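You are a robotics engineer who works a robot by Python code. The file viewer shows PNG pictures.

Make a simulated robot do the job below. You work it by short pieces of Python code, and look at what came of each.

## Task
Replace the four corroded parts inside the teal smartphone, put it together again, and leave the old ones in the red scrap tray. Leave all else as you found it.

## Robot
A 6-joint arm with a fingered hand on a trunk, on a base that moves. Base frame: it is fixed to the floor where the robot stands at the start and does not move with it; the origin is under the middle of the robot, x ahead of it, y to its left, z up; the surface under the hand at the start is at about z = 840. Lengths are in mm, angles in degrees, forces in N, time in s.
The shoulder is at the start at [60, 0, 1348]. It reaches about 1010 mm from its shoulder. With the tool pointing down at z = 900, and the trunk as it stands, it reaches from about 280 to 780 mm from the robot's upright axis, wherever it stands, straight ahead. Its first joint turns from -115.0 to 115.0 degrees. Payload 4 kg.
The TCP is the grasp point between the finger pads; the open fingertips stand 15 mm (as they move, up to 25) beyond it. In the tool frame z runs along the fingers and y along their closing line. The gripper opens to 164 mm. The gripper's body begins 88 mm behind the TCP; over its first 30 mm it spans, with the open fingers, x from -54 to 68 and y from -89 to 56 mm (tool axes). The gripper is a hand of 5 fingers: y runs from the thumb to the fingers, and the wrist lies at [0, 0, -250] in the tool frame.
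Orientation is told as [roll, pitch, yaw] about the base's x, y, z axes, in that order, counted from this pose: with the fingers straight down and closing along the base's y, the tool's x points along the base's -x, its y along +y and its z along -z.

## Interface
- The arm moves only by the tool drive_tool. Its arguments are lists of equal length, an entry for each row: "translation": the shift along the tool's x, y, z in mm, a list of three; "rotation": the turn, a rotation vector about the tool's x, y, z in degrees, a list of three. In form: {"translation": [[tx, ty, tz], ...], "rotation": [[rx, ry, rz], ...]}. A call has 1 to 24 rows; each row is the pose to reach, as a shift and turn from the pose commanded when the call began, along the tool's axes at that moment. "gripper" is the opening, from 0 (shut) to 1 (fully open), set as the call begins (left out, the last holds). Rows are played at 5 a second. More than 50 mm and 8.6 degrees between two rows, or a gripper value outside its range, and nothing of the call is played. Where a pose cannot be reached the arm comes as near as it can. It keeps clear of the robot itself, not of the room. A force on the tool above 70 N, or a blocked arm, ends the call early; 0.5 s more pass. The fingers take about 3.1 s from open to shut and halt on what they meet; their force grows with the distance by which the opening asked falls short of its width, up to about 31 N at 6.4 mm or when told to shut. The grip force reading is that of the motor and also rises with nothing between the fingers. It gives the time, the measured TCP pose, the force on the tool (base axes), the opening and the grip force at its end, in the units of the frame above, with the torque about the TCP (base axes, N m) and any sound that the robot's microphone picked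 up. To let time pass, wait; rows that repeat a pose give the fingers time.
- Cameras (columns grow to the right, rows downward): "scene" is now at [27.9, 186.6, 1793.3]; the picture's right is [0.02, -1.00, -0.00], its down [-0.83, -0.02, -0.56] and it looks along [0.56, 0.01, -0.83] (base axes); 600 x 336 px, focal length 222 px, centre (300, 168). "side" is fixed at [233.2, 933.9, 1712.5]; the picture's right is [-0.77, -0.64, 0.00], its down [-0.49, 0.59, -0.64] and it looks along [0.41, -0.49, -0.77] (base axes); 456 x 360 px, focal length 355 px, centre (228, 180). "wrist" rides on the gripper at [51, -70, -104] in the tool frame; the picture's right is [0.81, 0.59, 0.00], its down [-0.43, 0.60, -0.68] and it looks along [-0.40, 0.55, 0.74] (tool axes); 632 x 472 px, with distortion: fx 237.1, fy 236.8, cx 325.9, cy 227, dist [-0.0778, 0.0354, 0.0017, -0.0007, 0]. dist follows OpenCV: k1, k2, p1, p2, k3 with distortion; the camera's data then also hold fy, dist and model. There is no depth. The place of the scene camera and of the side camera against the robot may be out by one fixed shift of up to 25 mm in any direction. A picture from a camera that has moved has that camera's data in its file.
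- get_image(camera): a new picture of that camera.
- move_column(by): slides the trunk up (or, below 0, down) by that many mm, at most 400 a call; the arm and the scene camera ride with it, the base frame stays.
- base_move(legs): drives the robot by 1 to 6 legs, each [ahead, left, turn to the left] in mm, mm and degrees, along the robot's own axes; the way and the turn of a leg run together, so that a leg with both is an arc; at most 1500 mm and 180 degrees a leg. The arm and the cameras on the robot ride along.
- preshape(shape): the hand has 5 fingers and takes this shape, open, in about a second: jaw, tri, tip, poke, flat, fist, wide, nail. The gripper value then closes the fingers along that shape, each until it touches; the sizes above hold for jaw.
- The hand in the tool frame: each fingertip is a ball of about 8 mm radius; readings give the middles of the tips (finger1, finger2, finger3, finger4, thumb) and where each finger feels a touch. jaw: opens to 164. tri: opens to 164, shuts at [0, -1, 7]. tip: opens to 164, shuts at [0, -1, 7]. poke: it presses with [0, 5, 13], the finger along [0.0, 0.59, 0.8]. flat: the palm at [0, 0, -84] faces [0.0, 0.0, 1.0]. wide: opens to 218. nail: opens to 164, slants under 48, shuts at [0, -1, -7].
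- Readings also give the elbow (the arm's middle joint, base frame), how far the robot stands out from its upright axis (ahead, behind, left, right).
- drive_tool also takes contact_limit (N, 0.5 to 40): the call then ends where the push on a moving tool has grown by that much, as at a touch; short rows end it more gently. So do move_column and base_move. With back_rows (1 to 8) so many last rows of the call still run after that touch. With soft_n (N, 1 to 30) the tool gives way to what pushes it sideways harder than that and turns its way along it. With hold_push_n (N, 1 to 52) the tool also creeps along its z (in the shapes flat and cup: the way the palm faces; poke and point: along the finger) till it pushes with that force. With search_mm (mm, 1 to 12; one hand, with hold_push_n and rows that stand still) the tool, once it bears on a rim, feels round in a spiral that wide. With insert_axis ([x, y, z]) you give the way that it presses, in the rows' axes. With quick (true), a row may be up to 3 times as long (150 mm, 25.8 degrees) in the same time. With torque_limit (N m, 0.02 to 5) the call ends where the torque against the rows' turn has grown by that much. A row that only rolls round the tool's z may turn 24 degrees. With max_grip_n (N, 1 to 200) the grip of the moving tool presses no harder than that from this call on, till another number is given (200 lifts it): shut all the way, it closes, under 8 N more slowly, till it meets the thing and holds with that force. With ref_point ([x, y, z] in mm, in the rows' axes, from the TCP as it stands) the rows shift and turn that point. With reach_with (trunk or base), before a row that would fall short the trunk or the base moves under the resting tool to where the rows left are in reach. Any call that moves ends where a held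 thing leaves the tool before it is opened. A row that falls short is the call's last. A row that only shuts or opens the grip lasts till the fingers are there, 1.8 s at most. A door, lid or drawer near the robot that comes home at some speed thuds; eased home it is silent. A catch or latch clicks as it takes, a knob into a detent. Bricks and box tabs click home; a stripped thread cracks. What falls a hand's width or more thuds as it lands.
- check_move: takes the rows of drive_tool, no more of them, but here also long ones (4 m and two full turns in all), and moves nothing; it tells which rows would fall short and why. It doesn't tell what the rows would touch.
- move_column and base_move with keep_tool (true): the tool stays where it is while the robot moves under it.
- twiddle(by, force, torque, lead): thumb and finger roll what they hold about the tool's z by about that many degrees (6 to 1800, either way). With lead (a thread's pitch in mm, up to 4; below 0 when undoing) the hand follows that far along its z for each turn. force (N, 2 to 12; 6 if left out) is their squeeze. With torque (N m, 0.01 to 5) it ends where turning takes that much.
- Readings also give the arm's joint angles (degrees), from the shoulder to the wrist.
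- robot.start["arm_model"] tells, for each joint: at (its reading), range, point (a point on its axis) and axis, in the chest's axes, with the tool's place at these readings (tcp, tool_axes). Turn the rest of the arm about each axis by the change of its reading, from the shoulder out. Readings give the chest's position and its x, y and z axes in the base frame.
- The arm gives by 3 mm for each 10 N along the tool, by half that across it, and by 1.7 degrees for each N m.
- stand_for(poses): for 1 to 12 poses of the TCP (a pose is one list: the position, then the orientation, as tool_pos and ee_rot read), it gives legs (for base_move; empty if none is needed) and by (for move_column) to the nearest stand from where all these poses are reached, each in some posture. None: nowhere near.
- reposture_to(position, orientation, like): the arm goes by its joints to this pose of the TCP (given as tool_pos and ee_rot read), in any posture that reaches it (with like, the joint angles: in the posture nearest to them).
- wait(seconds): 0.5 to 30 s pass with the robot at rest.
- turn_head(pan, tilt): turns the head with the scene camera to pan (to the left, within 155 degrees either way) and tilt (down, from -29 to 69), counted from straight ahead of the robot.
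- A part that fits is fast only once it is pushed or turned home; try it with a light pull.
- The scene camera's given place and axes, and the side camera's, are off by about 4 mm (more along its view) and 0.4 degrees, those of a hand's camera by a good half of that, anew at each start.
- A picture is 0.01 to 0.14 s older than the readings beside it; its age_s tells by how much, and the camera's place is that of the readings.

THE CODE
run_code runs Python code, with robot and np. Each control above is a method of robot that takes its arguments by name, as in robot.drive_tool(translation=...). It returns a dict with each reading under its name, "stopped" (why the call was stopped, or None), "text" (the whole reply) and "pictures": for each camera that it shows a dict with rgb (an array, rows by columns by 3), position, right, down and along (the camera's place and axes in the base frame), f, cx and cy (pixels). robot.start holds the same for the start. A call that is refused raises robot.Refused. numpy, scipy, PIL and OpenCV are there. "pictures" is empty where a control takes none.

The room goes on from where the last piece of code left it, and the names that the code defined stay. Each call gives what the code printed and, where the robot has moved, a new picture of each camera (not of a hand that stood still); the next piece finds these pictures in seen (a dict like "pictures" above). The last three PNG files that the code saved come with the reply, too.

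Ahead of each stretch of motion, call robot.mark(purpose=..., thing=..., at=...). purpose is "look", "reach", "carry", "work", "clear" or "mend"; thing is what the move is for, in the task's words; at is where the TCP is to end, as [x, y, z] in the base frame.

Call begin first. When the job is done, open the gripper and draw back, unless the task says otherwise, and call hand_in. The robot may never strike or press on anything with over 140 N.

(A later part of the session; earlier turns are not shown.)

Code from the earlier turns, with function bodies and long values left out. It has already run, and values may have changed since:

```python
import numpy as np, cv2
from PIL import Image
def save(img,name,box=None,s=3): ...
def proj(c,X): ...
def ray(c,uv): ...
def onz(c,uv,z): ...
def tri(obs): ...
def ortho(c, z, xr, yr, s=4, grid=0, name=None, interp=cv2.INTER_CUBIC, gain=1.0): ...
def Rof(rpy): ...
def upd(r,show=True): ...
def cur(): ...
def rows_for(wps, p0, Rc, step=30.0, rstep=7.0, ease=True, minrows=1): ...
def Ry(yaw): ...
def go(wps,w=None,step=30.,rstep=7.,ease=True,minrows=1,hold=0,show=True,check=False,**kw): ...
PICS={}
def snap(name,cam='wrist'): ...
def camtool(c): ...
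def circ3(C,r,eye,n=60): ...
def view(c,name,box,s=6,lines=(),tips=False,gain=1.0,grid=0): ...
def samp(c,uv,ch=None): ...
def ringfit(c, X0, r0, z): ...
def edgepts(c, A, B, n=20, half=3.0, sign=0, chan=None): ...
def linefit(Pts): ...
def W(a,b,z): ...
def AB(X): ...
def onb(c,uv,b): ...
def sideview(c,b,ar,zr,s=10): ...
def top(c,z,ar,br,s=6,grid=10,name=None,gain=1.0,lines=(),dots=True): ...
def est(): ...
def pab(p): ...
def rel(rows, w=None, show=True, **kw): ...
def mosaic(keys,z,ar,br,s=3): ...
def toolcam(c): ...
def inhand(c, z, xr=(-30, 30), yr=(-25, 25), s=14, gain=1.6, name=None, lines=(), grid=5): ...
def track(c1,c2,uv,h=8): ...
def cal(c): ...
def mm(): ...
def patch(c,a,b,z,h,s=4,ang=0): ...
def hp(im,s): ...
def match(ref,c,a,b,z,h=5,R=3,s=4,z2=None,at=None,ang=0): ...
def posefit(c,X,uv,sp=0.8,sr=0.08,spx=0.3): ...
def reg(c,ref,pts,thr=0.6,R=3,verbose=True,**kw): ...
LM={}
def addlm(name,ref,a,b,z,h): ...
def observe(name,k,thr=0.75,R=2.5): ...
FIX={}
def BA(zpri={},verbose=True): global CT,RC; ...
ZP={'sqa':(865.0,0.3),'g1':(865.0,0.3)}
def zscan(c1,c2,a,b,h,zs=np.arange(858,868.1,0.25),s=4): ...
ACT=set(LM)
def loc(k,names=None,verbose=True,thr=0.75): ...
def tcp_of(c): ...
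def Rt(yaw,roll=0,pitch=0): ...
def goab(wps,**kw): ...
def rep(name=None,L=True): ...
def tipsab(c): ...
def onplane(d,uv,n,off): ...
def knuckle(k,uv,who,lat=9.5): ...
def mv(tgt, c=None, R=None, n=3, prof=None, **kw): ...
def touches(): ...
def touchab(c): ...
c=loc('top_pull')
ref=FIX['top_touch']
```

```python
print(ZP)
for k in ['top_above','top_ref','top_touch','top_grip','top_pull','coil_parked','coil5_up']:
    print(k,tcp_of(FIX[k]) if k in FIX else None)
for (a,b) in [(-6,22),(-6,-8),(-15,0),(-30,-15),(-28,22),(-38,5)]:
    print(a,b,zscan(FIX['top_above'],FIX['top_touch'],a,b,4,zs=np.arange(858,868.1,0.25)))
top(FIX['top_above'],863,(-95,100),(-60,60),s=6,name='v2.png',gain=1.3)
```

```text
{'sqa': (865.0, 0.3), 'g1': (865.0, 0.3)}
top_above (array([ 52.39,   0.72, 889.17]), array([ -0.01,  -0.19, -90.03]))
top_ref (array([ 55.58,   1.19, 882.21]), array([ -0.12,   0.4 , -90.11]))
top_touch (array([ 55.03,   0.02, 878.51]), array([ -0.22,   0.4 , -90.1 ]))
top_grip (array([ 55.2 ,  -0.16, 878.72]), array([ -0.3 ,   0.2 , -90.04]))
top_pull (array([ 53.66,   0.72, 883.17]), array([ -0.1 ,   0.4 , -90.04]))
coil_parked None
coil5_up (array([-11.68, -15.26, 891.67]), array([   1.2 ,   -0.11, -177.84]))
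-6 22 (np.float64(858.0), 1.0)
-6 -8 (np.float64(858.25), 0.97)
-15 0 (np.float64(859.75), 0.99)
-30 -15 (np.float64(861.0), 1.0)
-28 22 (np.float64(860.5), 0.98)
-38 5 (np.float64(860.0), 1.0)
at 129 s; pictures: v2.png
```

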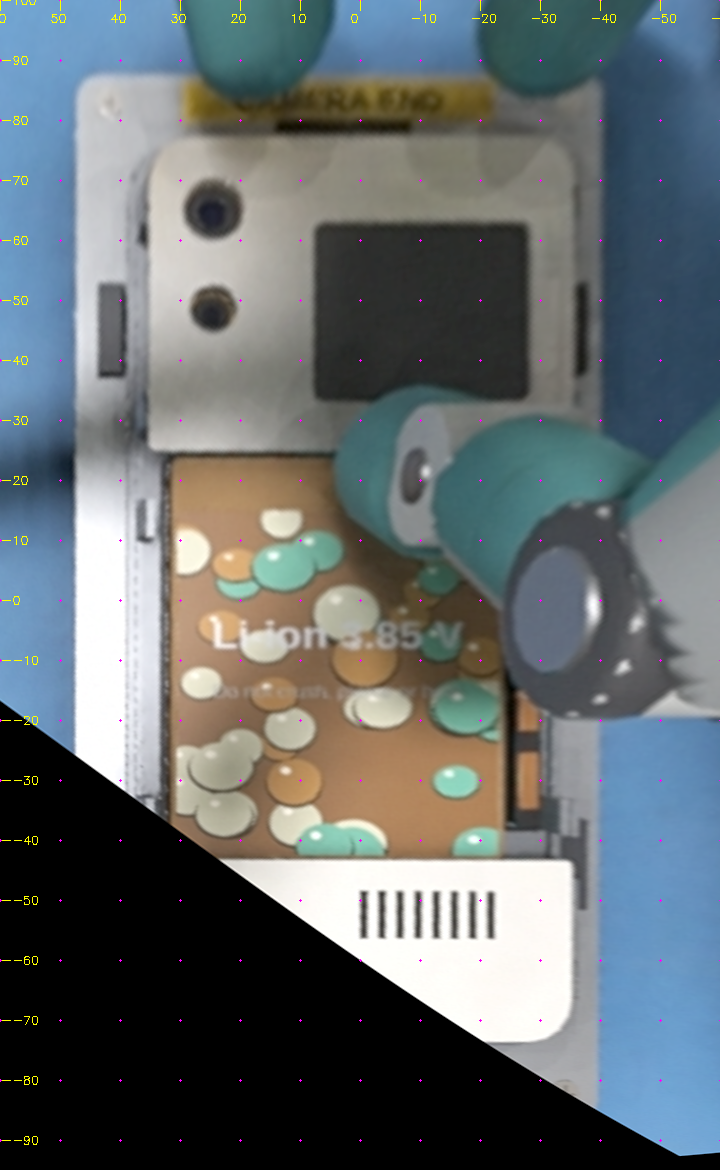

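```python
def addlm2(name,ref,a,b,z,h,act=True):
    LM[name]=dict(ref=ref,X=np.array([a,b,z],float),h=h,obs={ref:proj(FIX[ref],W(a,b,z))})
    if act: ACT.add(name)
for n,(a,b,h) in dict(bt1=(-6,21,5),bt2=(-30,-15,5),bt3=(-28,14,6),bt4=(-17,-4,5),bt5=(6,17,5)).items(): addlm2(n,'top_touch',a,b,862.9,h)
c=loc('top_pull'); loc('top_grip'); loc('top_above')
robot.mark(purpose='mend',thing='grip the loose top bracket plate again',at=W(48.5,2.2,878.5).tolist())
mv((48.5,2.2,882.2),c,prof=[(0.3,0),(0.7,0),(1,0.3),(1,1)],w=48,max_grip_n=200)
c=rep('top2_above'); print(tipsab(c))
top(c,864.5,(-10,100),(-50,50),s=8,name='v2.png',gain=1.3)
```

```text
loc top_pull 8 tcp [ 53.76   0.85 883.25] [ -0.11   0.4  -90.06] res {'bt1': 0.1, 'bt2': 0.1, 'bt3': 0.2, 'bt4': 0.1, 'bt5': 0.1, 'g1': 0.6, 'g8': 0.4, 'labL': 0.2}
loc top_grip 7 tcp [ 55.2   -0.14 878.76] [ -0.29   0.2  -90.07] res {'bt1': 0.0, 'bt2': 0.2, 'bt3': 0.1, 'bt4': 0.1, 'bt5': 0.1, 'g8': 0.3, 'labL': 1.0}
loc top_above 8 tcp [ 52.44   0.73 889.19] [ -0.01  -0.2  -90.05] res {'bt1': 0.1, 'bt2': 0.2, 'bt3': 0.2, 'bt4': 0.1, 'bt5': 0.2, 'g1': 0.5, 'g8': 0.3, 'labL': 0.4}
cmd d [-5.26  1.35 -1.05]
t 130.3 pos [684.6, 76.9, 880.8] rot [-0.1, 0.4, -100.1] F [0.5, -0.4, 0.8] M [0.02, 0.01, -0.02] w 48.1 g 0.1 stop None
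   > joints allow a turn about the tool's z of: [170.0, -170.0]
at [ 50.4    1.65 880.8 ] yaw -90.05 tips [[113.9, -36.2, -10.0], [18.0, 25.8, 7.0], [-19.0, 26.6, 7.4], [-113.3, -37.2, -11.3], [0.1, -32.4, 7.0]]
loc top2_above 7 tcp [ 49.15   2.01 881.27] [ -0.11   0.4  -90.04] res {'bt1': 0.1, 'bt2': 0.2, 'bt3': 0.2, 'bt4': 0.0, 'bt5': 0.1, 'g1': 0.2, 'g8': 0.2}
[[  13.05  115.87  892.13]
 [  74.95   20.04  874.34]
 [  75.73  -16.95  873.68]
 [  11.89 -111.34  891.85]
 [  16.74    2.19  874.33]]
at 130 s; pictures: scene, wrist, side, v2.png
```

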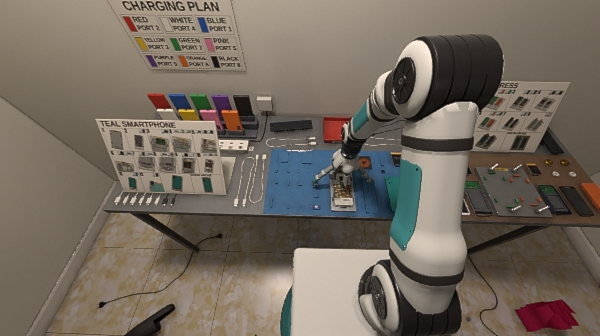

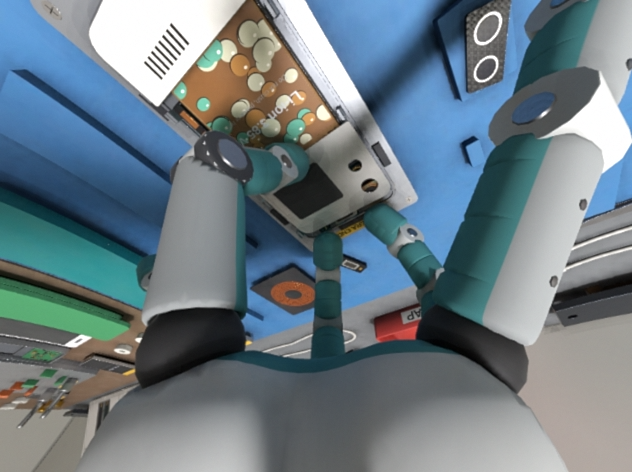

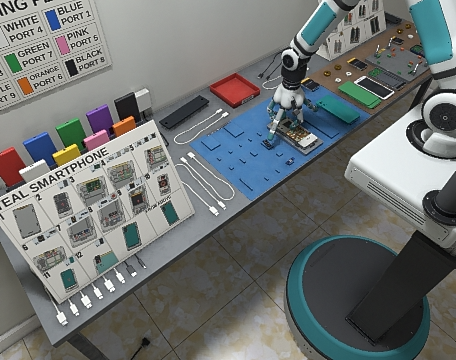

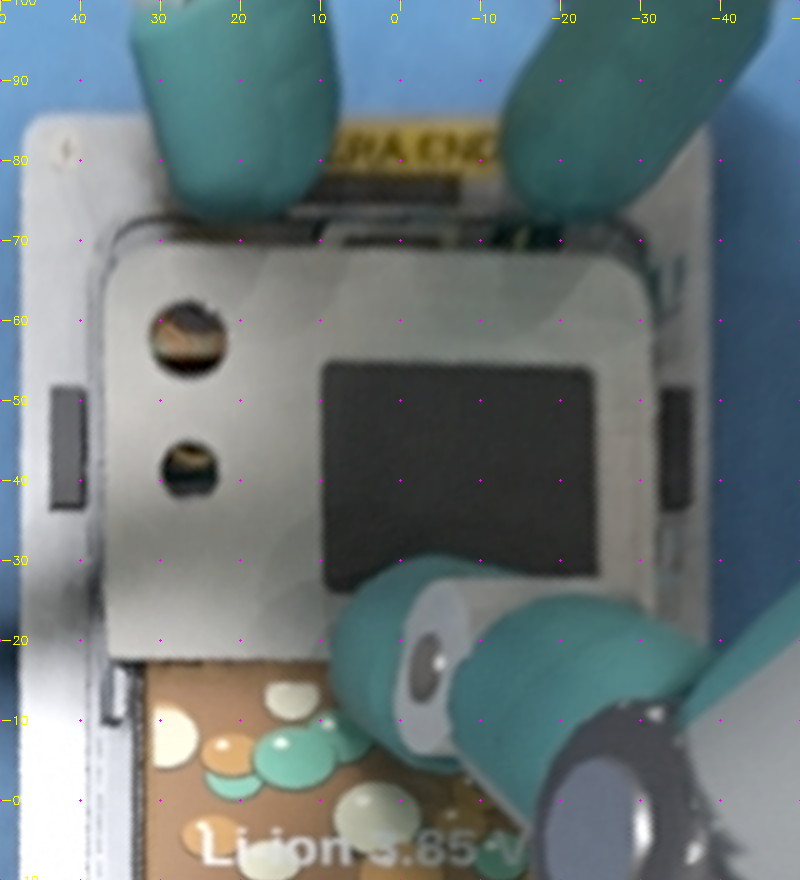

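```python
rel([(-0.3,0,-1),(-0.5,0,-2),(-0.5,0,-2.7),(-0.5,0,-3.3),(-0.5,0,-3.8),(-0.5,0,-4.3),(-0.5,0,-4.8)],contact_limit=2.2)
c=rep('top2_touch'); touchab(c); print(tipsab(c))
view(c,'v1.png',(200,80,460,300),s=5,gain=1.3)
```

```text
t 132.3 pos [683.3, 77.7, 878.1] rot [-0.1, 0.4, -100.1] F [0.5, 0.3, 1.1] M [0.02, 0.06, 0.0] w 48.5 g 0.1 stop stopped in row 7: the force on the tool changed by as much as was asked; the commanded pose now lies on the row's line, as far along as the tool got
   > touch: [-, [20.3, 22.1, 15.5], -, -, [0.2, -30.9, 13.8]]
   > joints allow a turn about the tool's z of: [170.0, -170.0]
   > stopped in row 7: the force on the tool changed by as much as was asked; the commanded pose now lies on the row's line, as far along as the tool got
at [ 48.98   2.21 878.1 ] yaw -90.05 tips [[113.9, -36.2, -10.0], [18.2, 25.2, 5.7], [-19.0, 26.6, 7.4], [-113.3, -37.2, -11.3], [0.1, -31.6, 5.8]]
loc top2_touch 7 tcp [ 48.17   2.57 878.8 ] [ -0.11   0.4  -90.04] res {'bt1': 0.1, 'bt2': 0.2, 'bt3': 0.2, 'bt4': 0.1, 'bt5': 0.1, 'g1': 0.2, 'g8': 0.2}
  touch f2 [ 70.26  22.97 863.4 ] off [ 2.1 -3.1  9.8]
  touch th [ 17.25   2.89 865.07] off [0.1 0.7 8. ]
[[  12.08  116.43  889.67]
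 [  73.37   20.8   873.18]
 [  74.74  -16.39  871.22]
 [  10.91 -110.77  889.39]
 [  16.56    2.74  873.07]]
at 132 s; pictures: scene, wrist, side, v1.png
```

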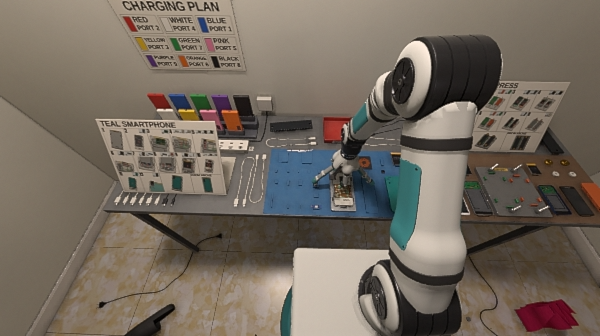

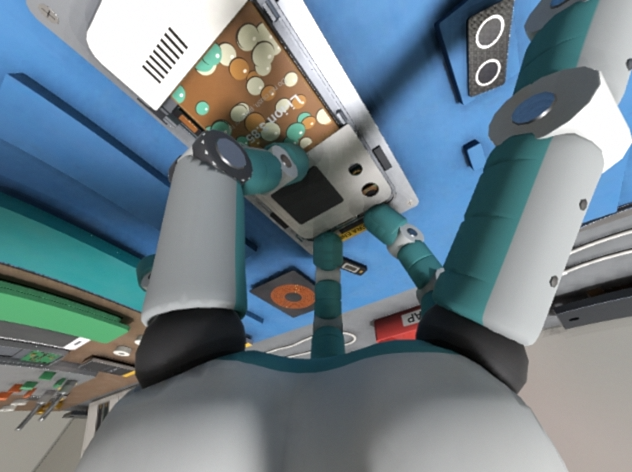

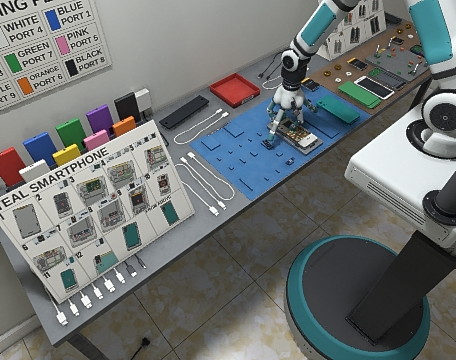

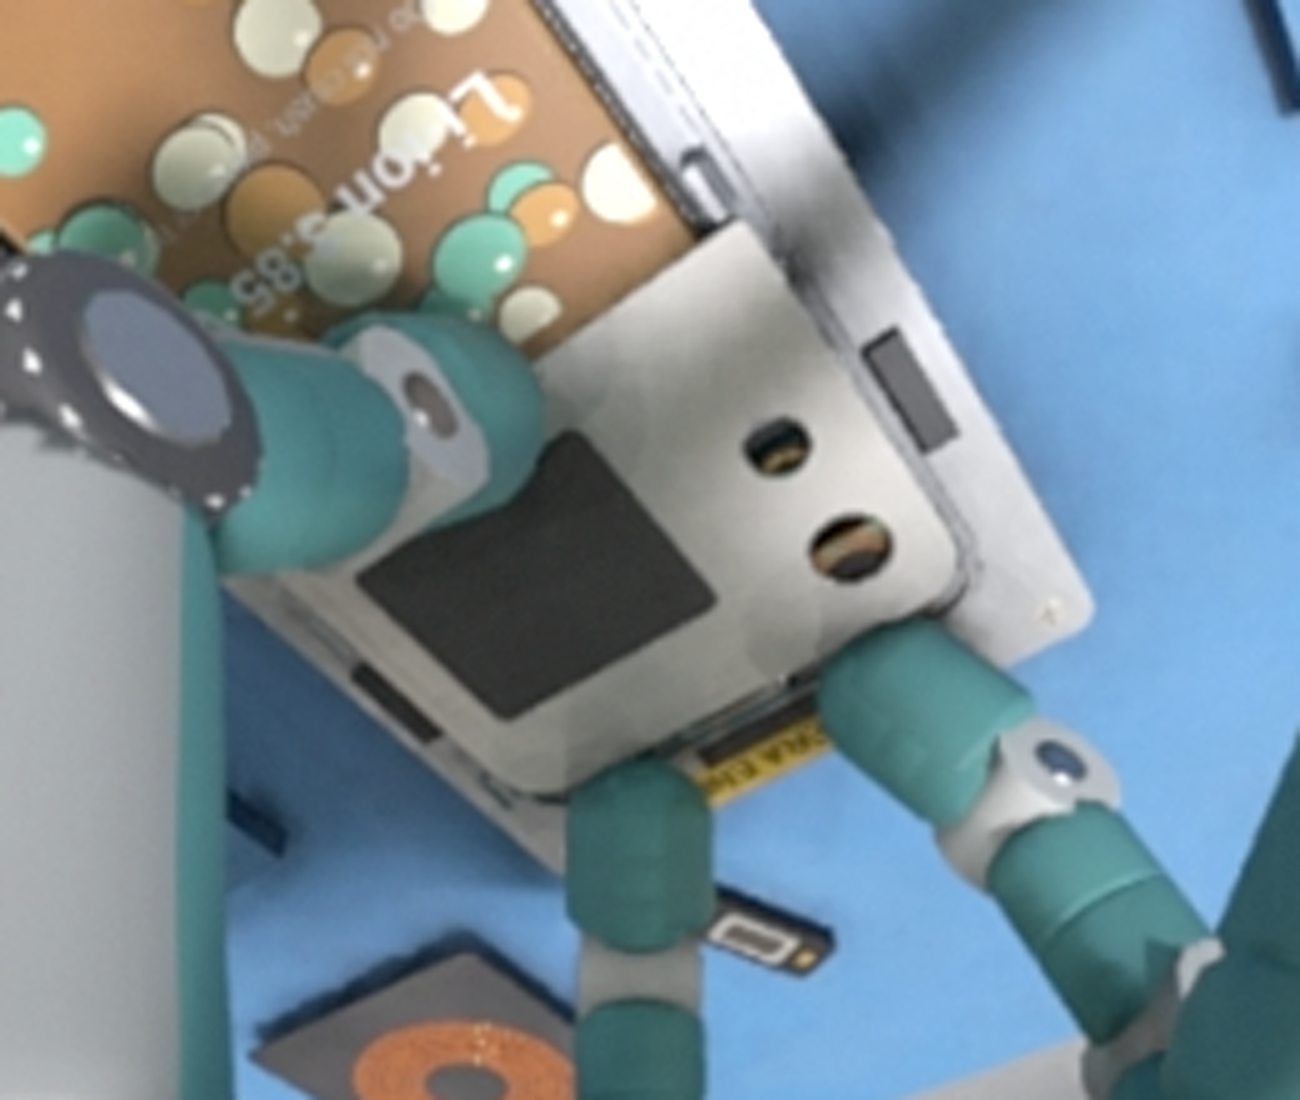

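```python
rel([(0,0,-0.6)]*6,w=34,max_grip_n=5)
c=rep('top2_grip'); touchab(c); print(tipsab(c))
top(c,864.5,(-10,100),(-50,50),s=8,name='v2.png',gain=1.3)
```

```text
t 134.1 pos [683.5, 77.6, 878.0] rot [-0.1, 0.5, -100.1] F [0.1, 0.7, 3.3] M [0.1, 0.01, 0.05] w 44.1 g 4.7 stop None
   > mean force: [0.34, 0.14, 3.11]
   > touch: [-, [18.9, 19.9, 13.9], [-20.0, 19.7, 14.7], -, [-2.6, -31.4, 14.5]]
   > joints allow a turn about the tool's z of: [170.0, -170.0]
at [ 49.2    2.15 878.  ] yaw -90.05 tips [[93.7, -29.7, 1.8], [17.1, 23.0, 6.0], [-16.0, 24.3, 7.2], [-96.1, -31.0, 2.3], [0.4, -29.9, 5.5]]
loc top2_grip 7 tcp [ 48.38   2.52 878.67] [ -0.11   0.5  -90.05] res {'bt1': 0.1, 'bt2': 0.2, 'bt3': 0.2, 'bt4': 0.0, 'bt5': 0.1, 'g1': 0.2, 'g8': 0.2}
  touch f2 [ 68.26  21.53 864.9 ] off [ 1.8 -3.1  7.9]
  touch f3 [ 68.03 -17.37 863.76] off [-4.  -4.6  7.5]
  touch th [ 16.95   0.07 864.21] off [-3.  -1.5  9. ]
[[ 18.75  96.26 877.75]
 [ 71.38  19.65 872.78]
 [ 72.65 -13.43 871.29]
 [ 17.3  -93.53 875.6 ]
 [ 18.47   2.99 873.24]]
at 134 s; pictures: scene, wrist, side, v2.png
```

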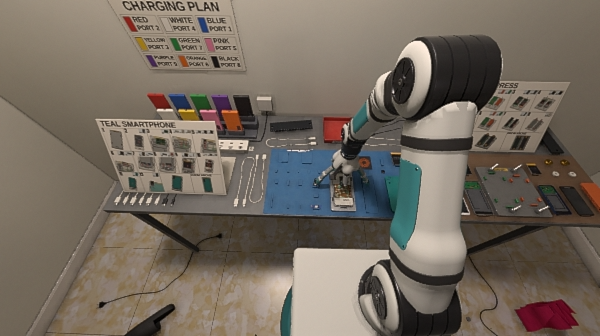

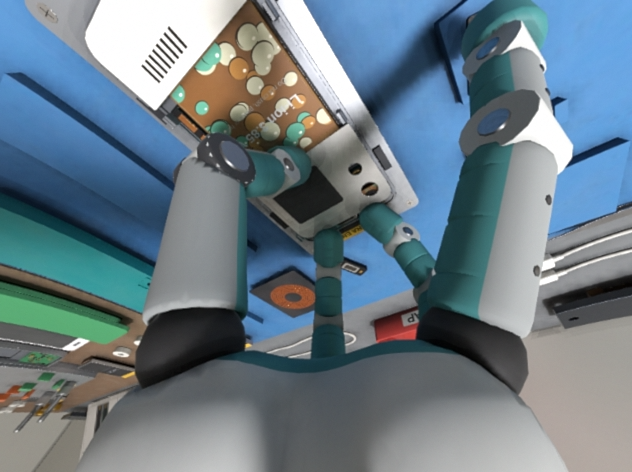

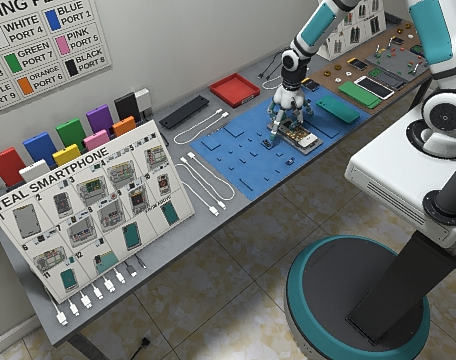

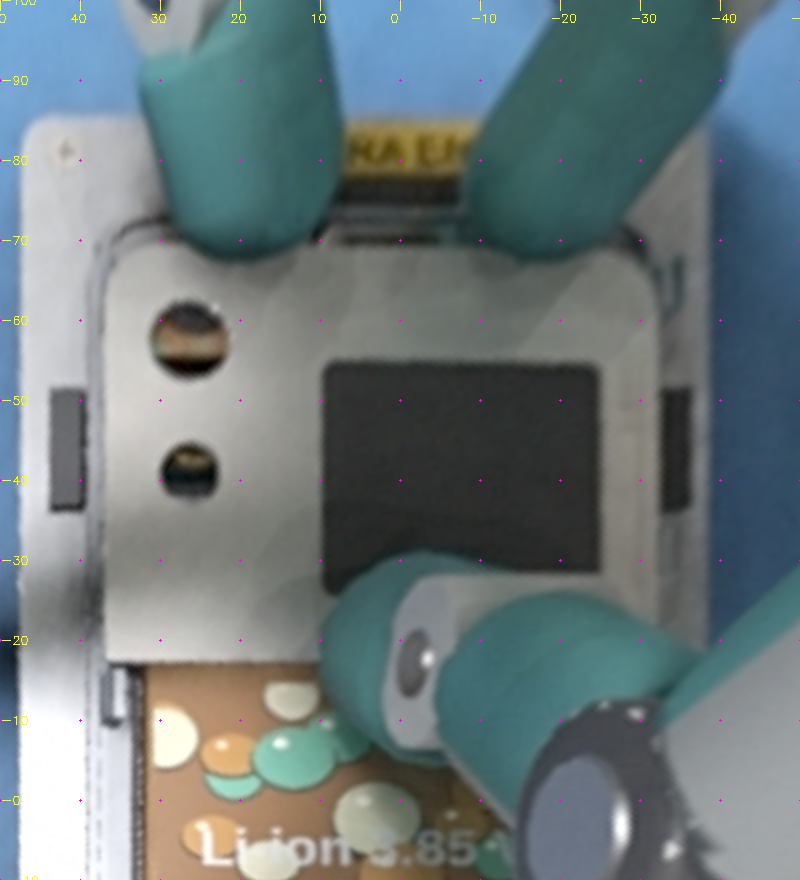

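```python
robot.mark(purpose='carry',thing='top bracket plate to a free pad',at=W(163,152,864).tolist())
rel([(0,0,4),(0,0,12),(0,0,20),(0,0,28)])
c=rep('top2_up'); touchab(c); print(tipsab(c))
view(c,'v1.png',(0,0,632,472),s=2,gain=1.2)
top(c,848,(60,260),(40,300),s=4,name='v2.png',gain=1.3)
inhand(c,14,xr=(-45,45),yr=(-45,35),s=9,name='v3.png',gain=1.3);
```

```text
t 135.3 pos [682.5, 78.2, 905.3] rot [0.0, 0.4, -100.0] F [0.1, 0.5, 0.5] M [0.0, -0.01, 0.02] w 44.2 g 5.2 stop None
   > touch: [-, [18.1, 19.4, 14.4], [-18.4, 20.0, 14.0], -, [3.1, -30.9, 15.6]]
   > joints allow a turn about the tool's z of: [160.0, -170.0]
at [ 48.11   2.56 905.3 ] yaw -89.95 tips [[94.1, -30.1, 2.6], [15.5, 22.8, 5.5], [-16.7, 23.6, 5.7], [-93.1, -30.3, 3.0], [0.4, -29.9, 5.5]]
loc top2_up 7 tcp [ 47.84   3.02 905.79] [ -0.01   0.4  -89.95] res {'bt1': 0.1, 'bt2': 0.2, 'bt3': 0.2, 'bt4': 0.0, 'bt5': 0.1, 'g1': 0.2, 'g8': 0.2}
  touch f2 [ 67.22  21.24 891.51] off [ 2.6 -3.4  8.9]
  touch f3 [ 67.85 -15.27 891.66] off [-1.7 -3.6  8.3]
  touch th [ 16.93   6.2  890.22] off [ 2.7 -1.  10.1]
[[ 17.66  97.11 903.85]
 [ 70.62  18.58 900.39]
 [ 71.45 -13.62 899.97]
 [ 17.62 -90.08 902.14]
 [ 17.94   3.43 900.3 ]]
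at 135 s; pictures: scene, wrist, side, v1.png, v2.png, v3.png
```

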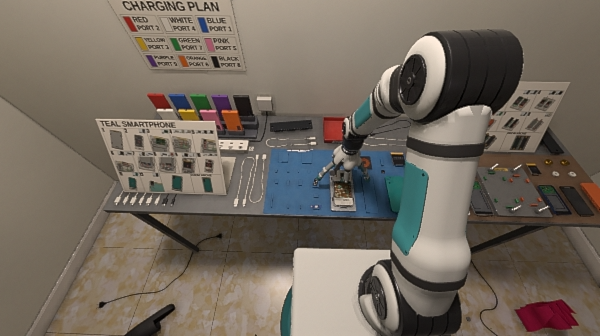

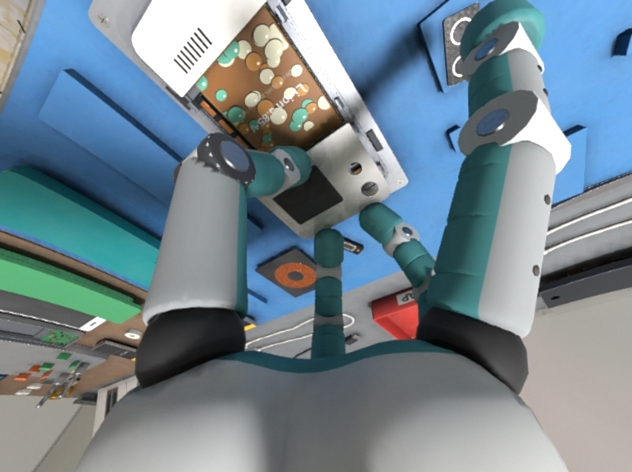

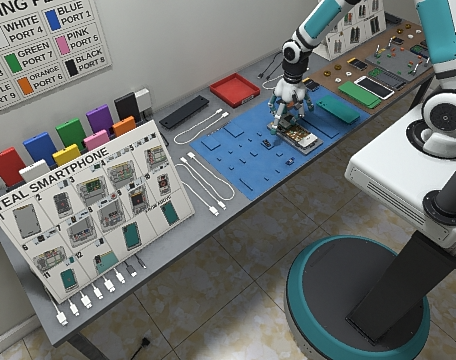

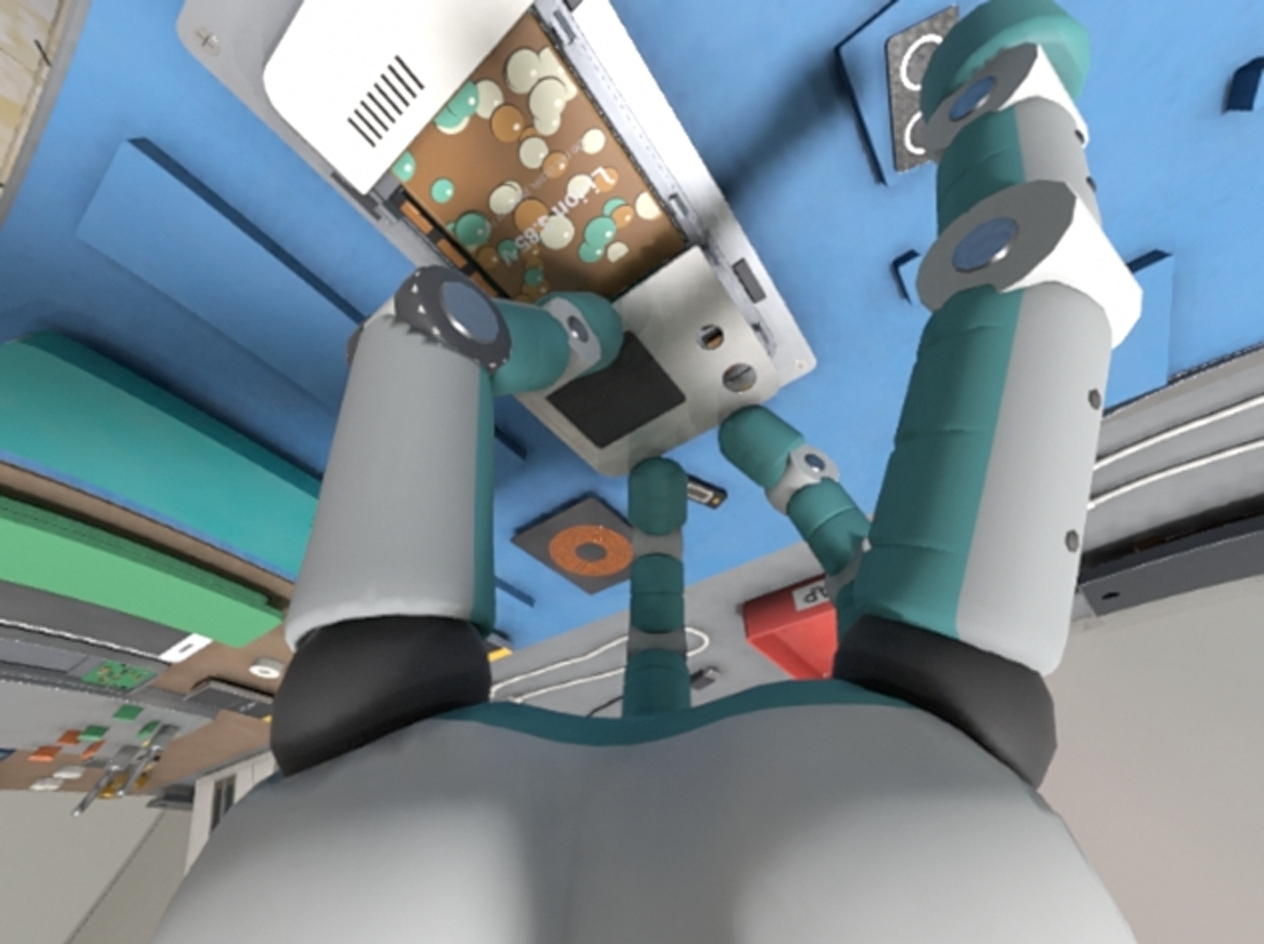

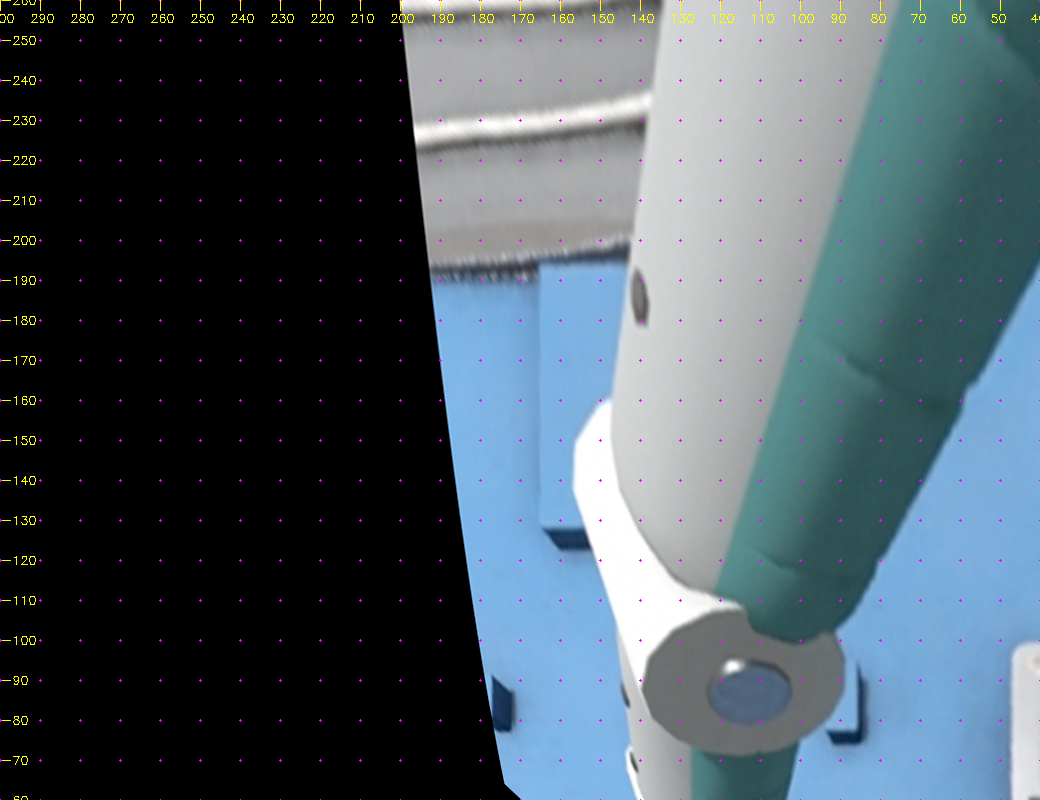

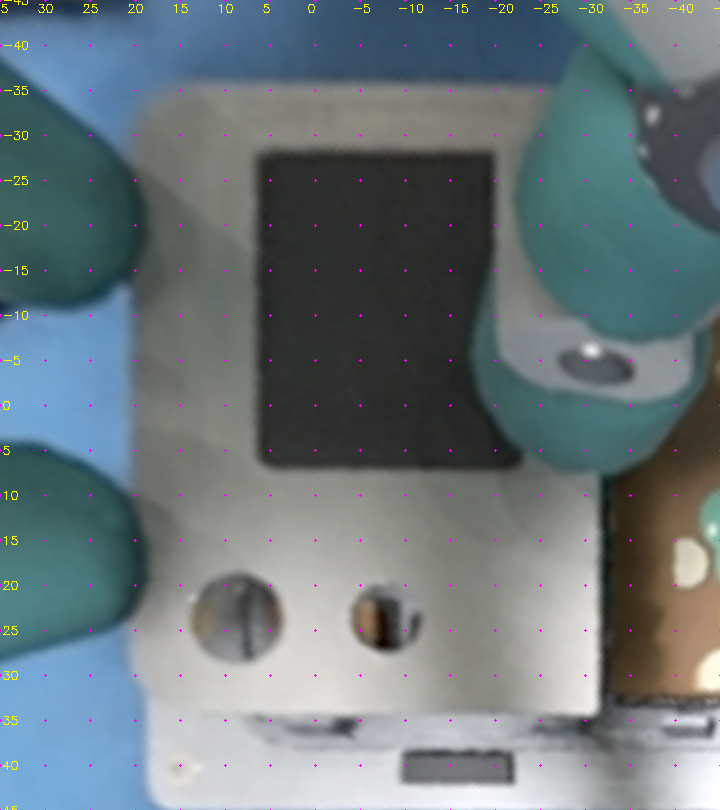

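```python
robot.mark(purpose='carry',thing='top bracket plate to a free pad',at=W(161.5,138.6,863).tolist())
goab([(110,75,903,-140),(161.5,138.6,873,-180)],step=22,rstep=8)
c=rep('top_overpad'); touchab(c)
view(c,'v1.png',(0,0,632,472),s=2,gain=1.2)
top(c,848,(100,220),(90,210),s=7,name='v2.png',gain=1.3)
top(c,862,(-20,100),(-50,50),s=8,name='v3.png',gain=1.3);
```

```text
t 138.8 pos [819.1, 193.2, 872.6] rot [0.1, -0.1, 170.0] F [0.4, -1.0, 0.4] M [0.01, 0.03, -0.05] w 44.2 g 4.5 stop None
   > touch: [-, [17.7, 20.1, 14.7], [-17.7, 19.0, 14.3], -, [2.8, -31.1, 13.2]]
   > joints allow a turn about the tool's z of: [60.0, -280.0]
at [162.55 139.64 872.6 ] yaw -179.95 tips [[93.8, -30.3, 2.9], [15.5, 22.8, 5.5], [-16.7, 23.6, 5.7], [-93.1, -30.3, 3.0], [0.4, -29.9, 5.5]]
loc: too few []
  touch f2 [180.24 119.53 857.9 ] off [ 2.2 -2.7  9.2]
  touch f3 [144.84 120.6  858.36] off [-1.  -4.6  8.6]
  touch th [165.3  170.72 859.34] off [ 2.4 -1.2  7.7]
at 139 s; pictures: scene, wrist, side, v1.png, v2.png, v3.png
```

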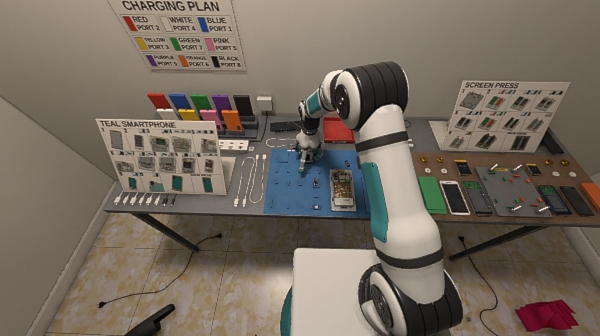

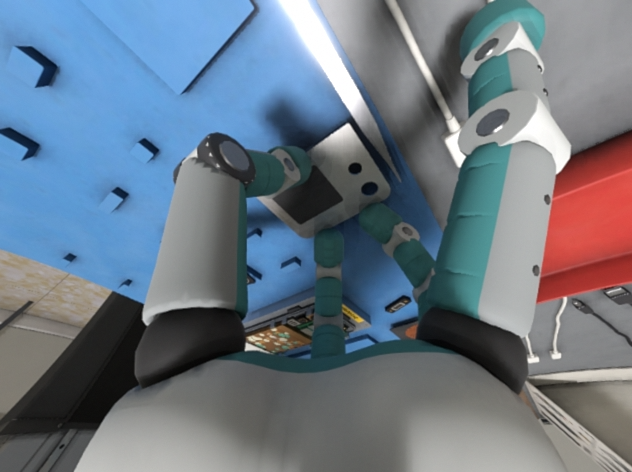

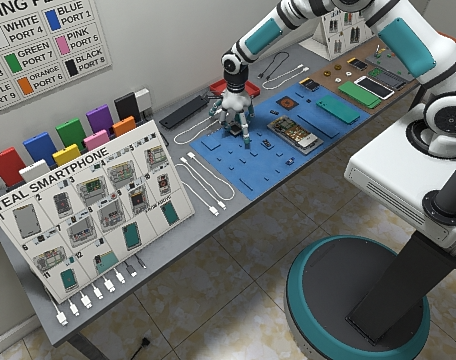

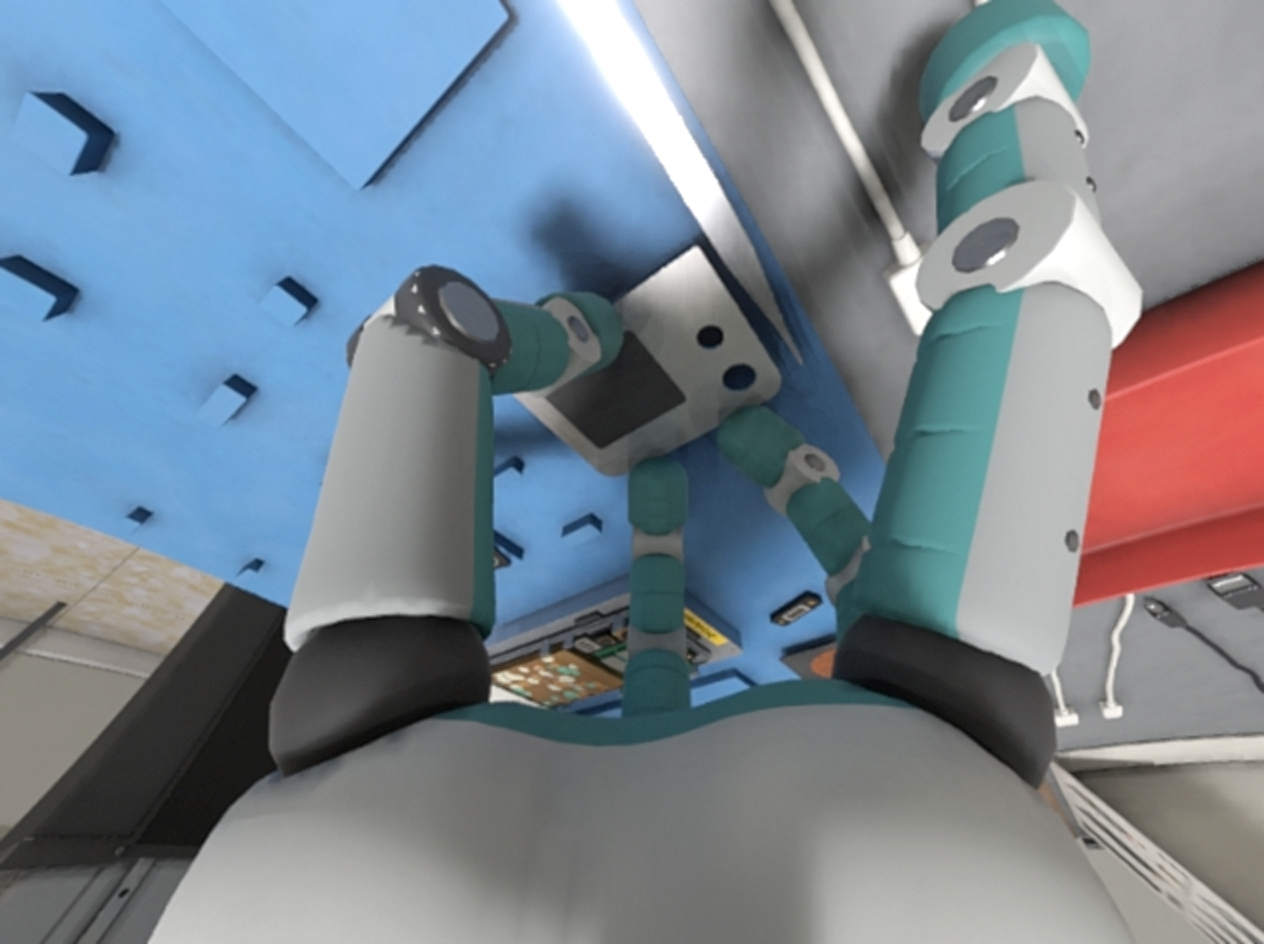

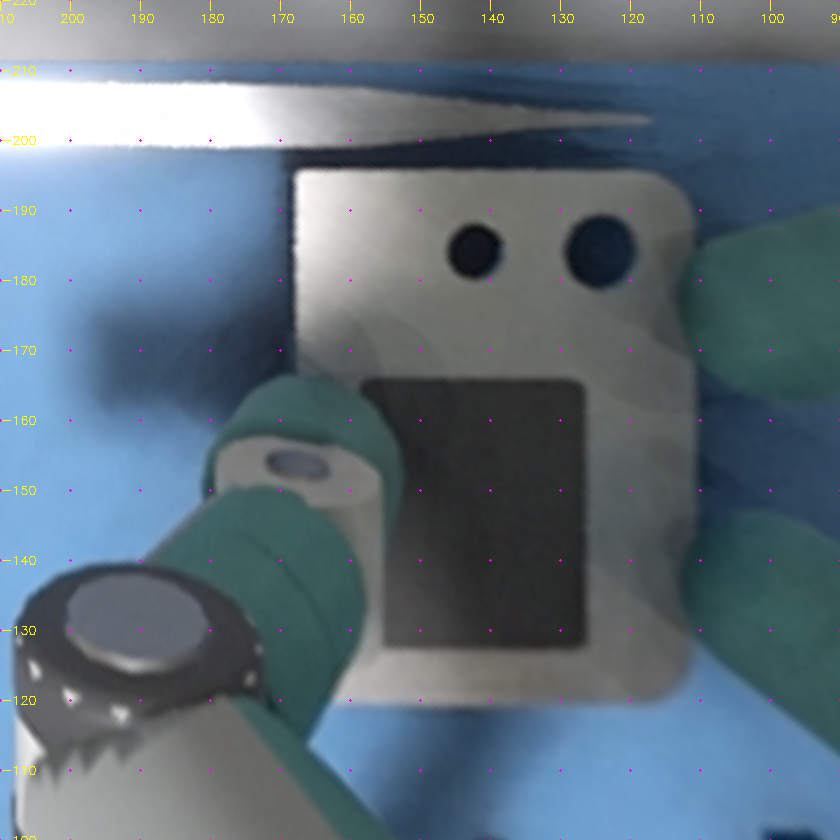

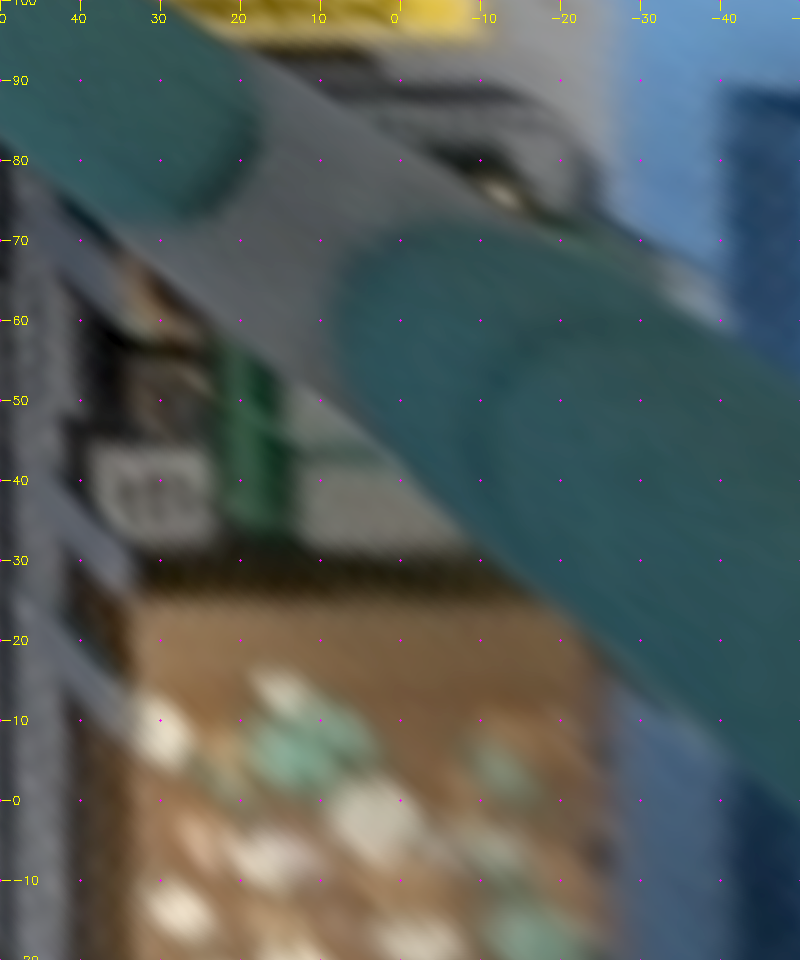

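```python
top(c,848,(0,220),(90,300),s=4,name='v2.png',gain=1.2)
rel([(-0.5,0,-3),(-1,0,-6),(-1,0,-7.5),(-1,0,-8.5),(-1,0,-9.3),(-1,0,-10),(-1,0,-10.7),(-1,0,-11.4),(-1,0,-12.1)],contact_limit=1.5)
c=rep('top_onpad',L=False); touchab(c)
inhand(c,14,xr=(-45,45),yr=(-45,35),s=9,name='v3.png',gain=1.3);
```

```text
t 140.8 pos [817.5, 192.1, 864.4] rot [0.0, 0.0, 170.1] F [-0.1, 0.3, -0.5] M [-0.01, -0.01, 0.0] w 44.1 g 4.7 stop stopped in row 8: the force on the tool changed by as much as was asked; the commanded pose now lies on the row's line, as far along as the tool got
   > touch: [-, [18.3, 19.5, 12.7], [-18.2, 20.1, 14.7], -, [-3.1, -30.9, 14.2]]
   > joints allow a turn about the tool's z of: [60.0, -280.0]
   > stopped in row 8: the force on the tool changed by as much as was asked; the commanded pose now lies on the row's line, as far along as the tool got
at [161.16 138.27 864.4 ] yaw -179.85 tips [[93.8, -30.3, 2.9], [15.5, 22.8, 5.5], [-14.8, 22.5, 6.0], [-93.1, -30.3, 3.0], [-0.9, -28.6, 6.0]]
  touch f2 [179.51 118.82 851.7 ] off [ 2.8 -3.3  7.2]
  touch f3 [143.01 118.13 849.7 ] off [-3.4 -2.4  8.7]
  touch th [157.98 169.17 850.2 ] off [-2.2 -2.3  8.2]
at 141 s; pictures: scene, wrist, side, v2.png, v3.png
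```

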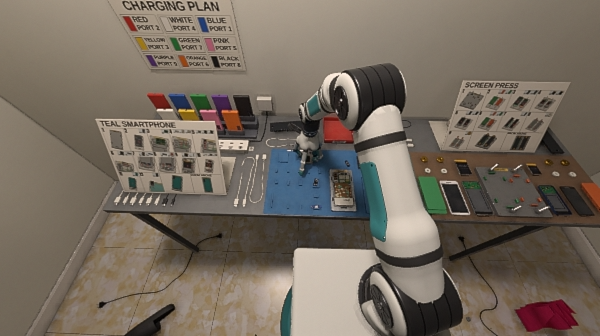

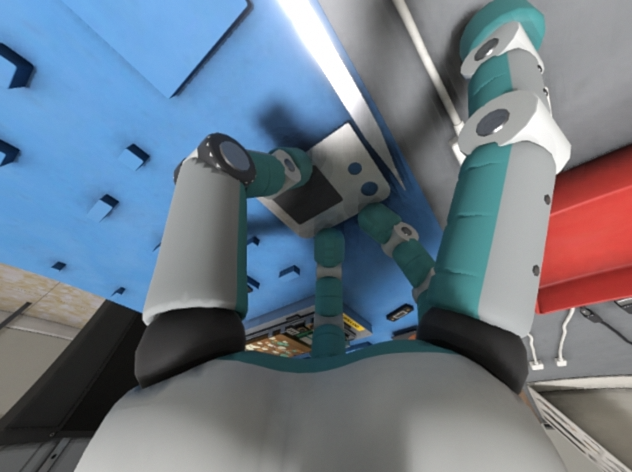

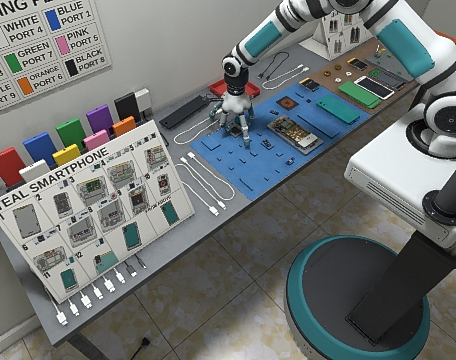

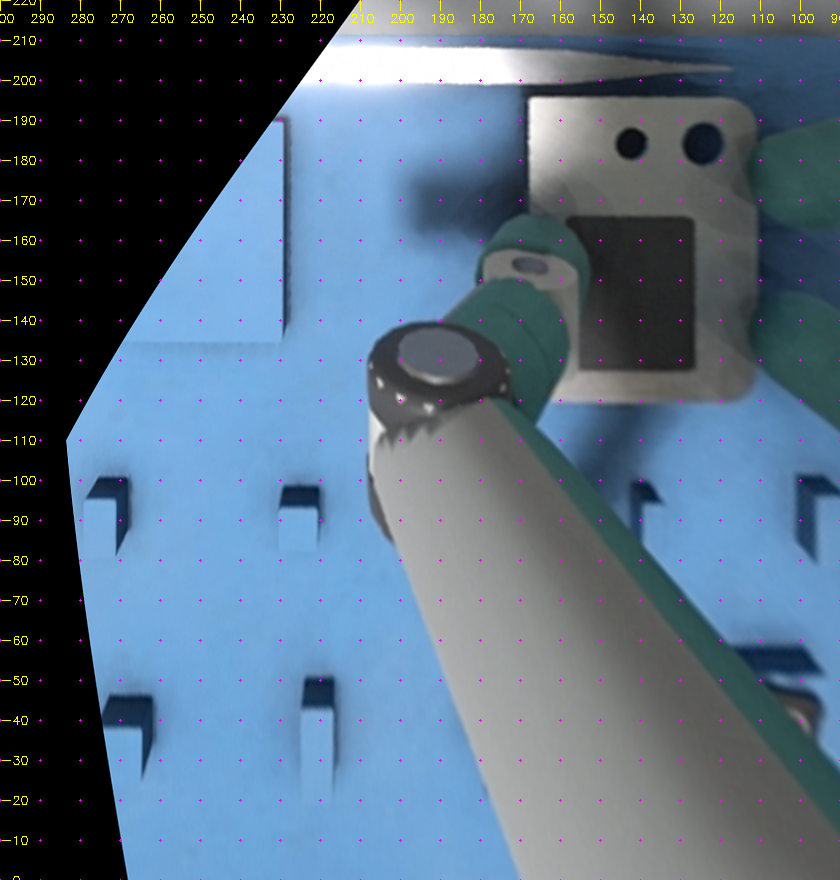

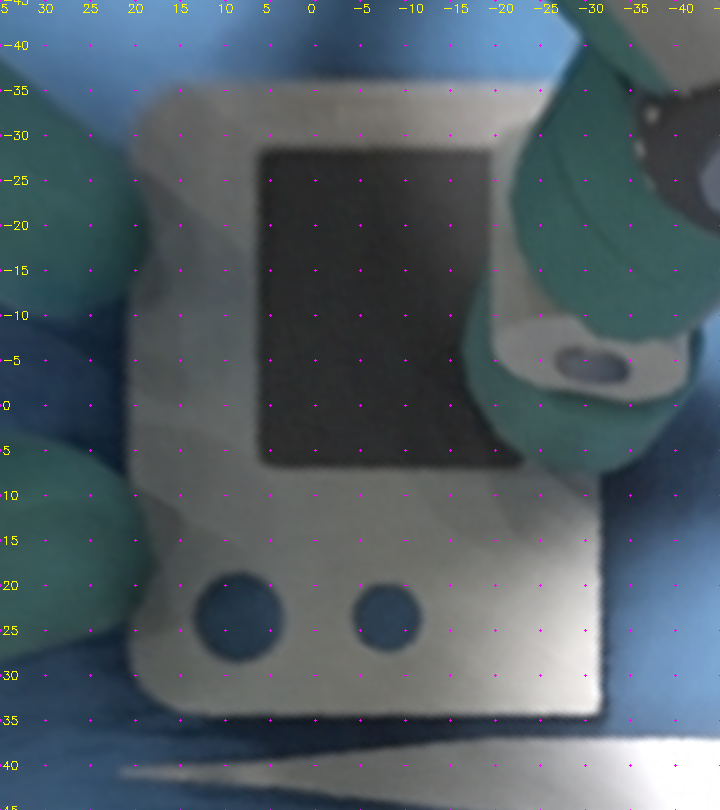

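```python
robot.mark(purpose='clear',thing='top bracket plate on its pad',at=W(161,138,890).tolist())
rel([(0,0,0.3),(0,0,0.8),(0,0,2),(0,0,8),(-3,-2,18)],w=54,max_grip_n=200)
c=rep('top_parked',L=False)
top(c,850,(110,215),(90,200),s=7,name='v2.png',gain=1.2)
ims=[]
for k in PICS:
    cc=FIX.get(k) or cal(k) if 'tool_pos' in PICS[k] and PICS[k]['rgb'].shape[1]==632 else None
    if cc is None: continue
    X=W(-78,107,850); d=X-cc['position']
    if d@cc['along']<20: continue
    u=proj(cc,X)
    if 10<u[0]<620 and 10<u[1]<380:
        im=top(cc,850,(-105,-55),(75,140),s=4,grid=10,gain=1.2,dots=False); cv2.putText(im,k,(40,190),0,0.6,(255,0,0),2); ims.append(im)
print(len(ims))
while len(ims)%6: ims.append(np.zeros_like(ims[0]))
Image.fromarray(np.vstack([np.hstack(ims[i:i+6]) for i in range(0,len(ims),6)])).save('v3.png')
```

```text
t 142.8 pos [814.0, 190.2, 882.7] rot [0.0, 0.0, 170.1] F [0.0, 0.5, 0.4] M [0.01, -0.01, 0.02] w 52.6 g 0.1 stop None
   > joints allow a turn about the tool's z of: [60.0, -280.0]
at [158.05 135.79 882.7 ] yaw -179.85 tips [[111.9, -35.3, -10.1], [20.3, 28.5, 7.3], [-20.2, 27.9, 7.1], [-111.6, -36.4, -10.0], [0.4, -34.7, 7.4]]
53
at 143 s; pictures: scene, wrist, side, v2.png, v3.png
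```

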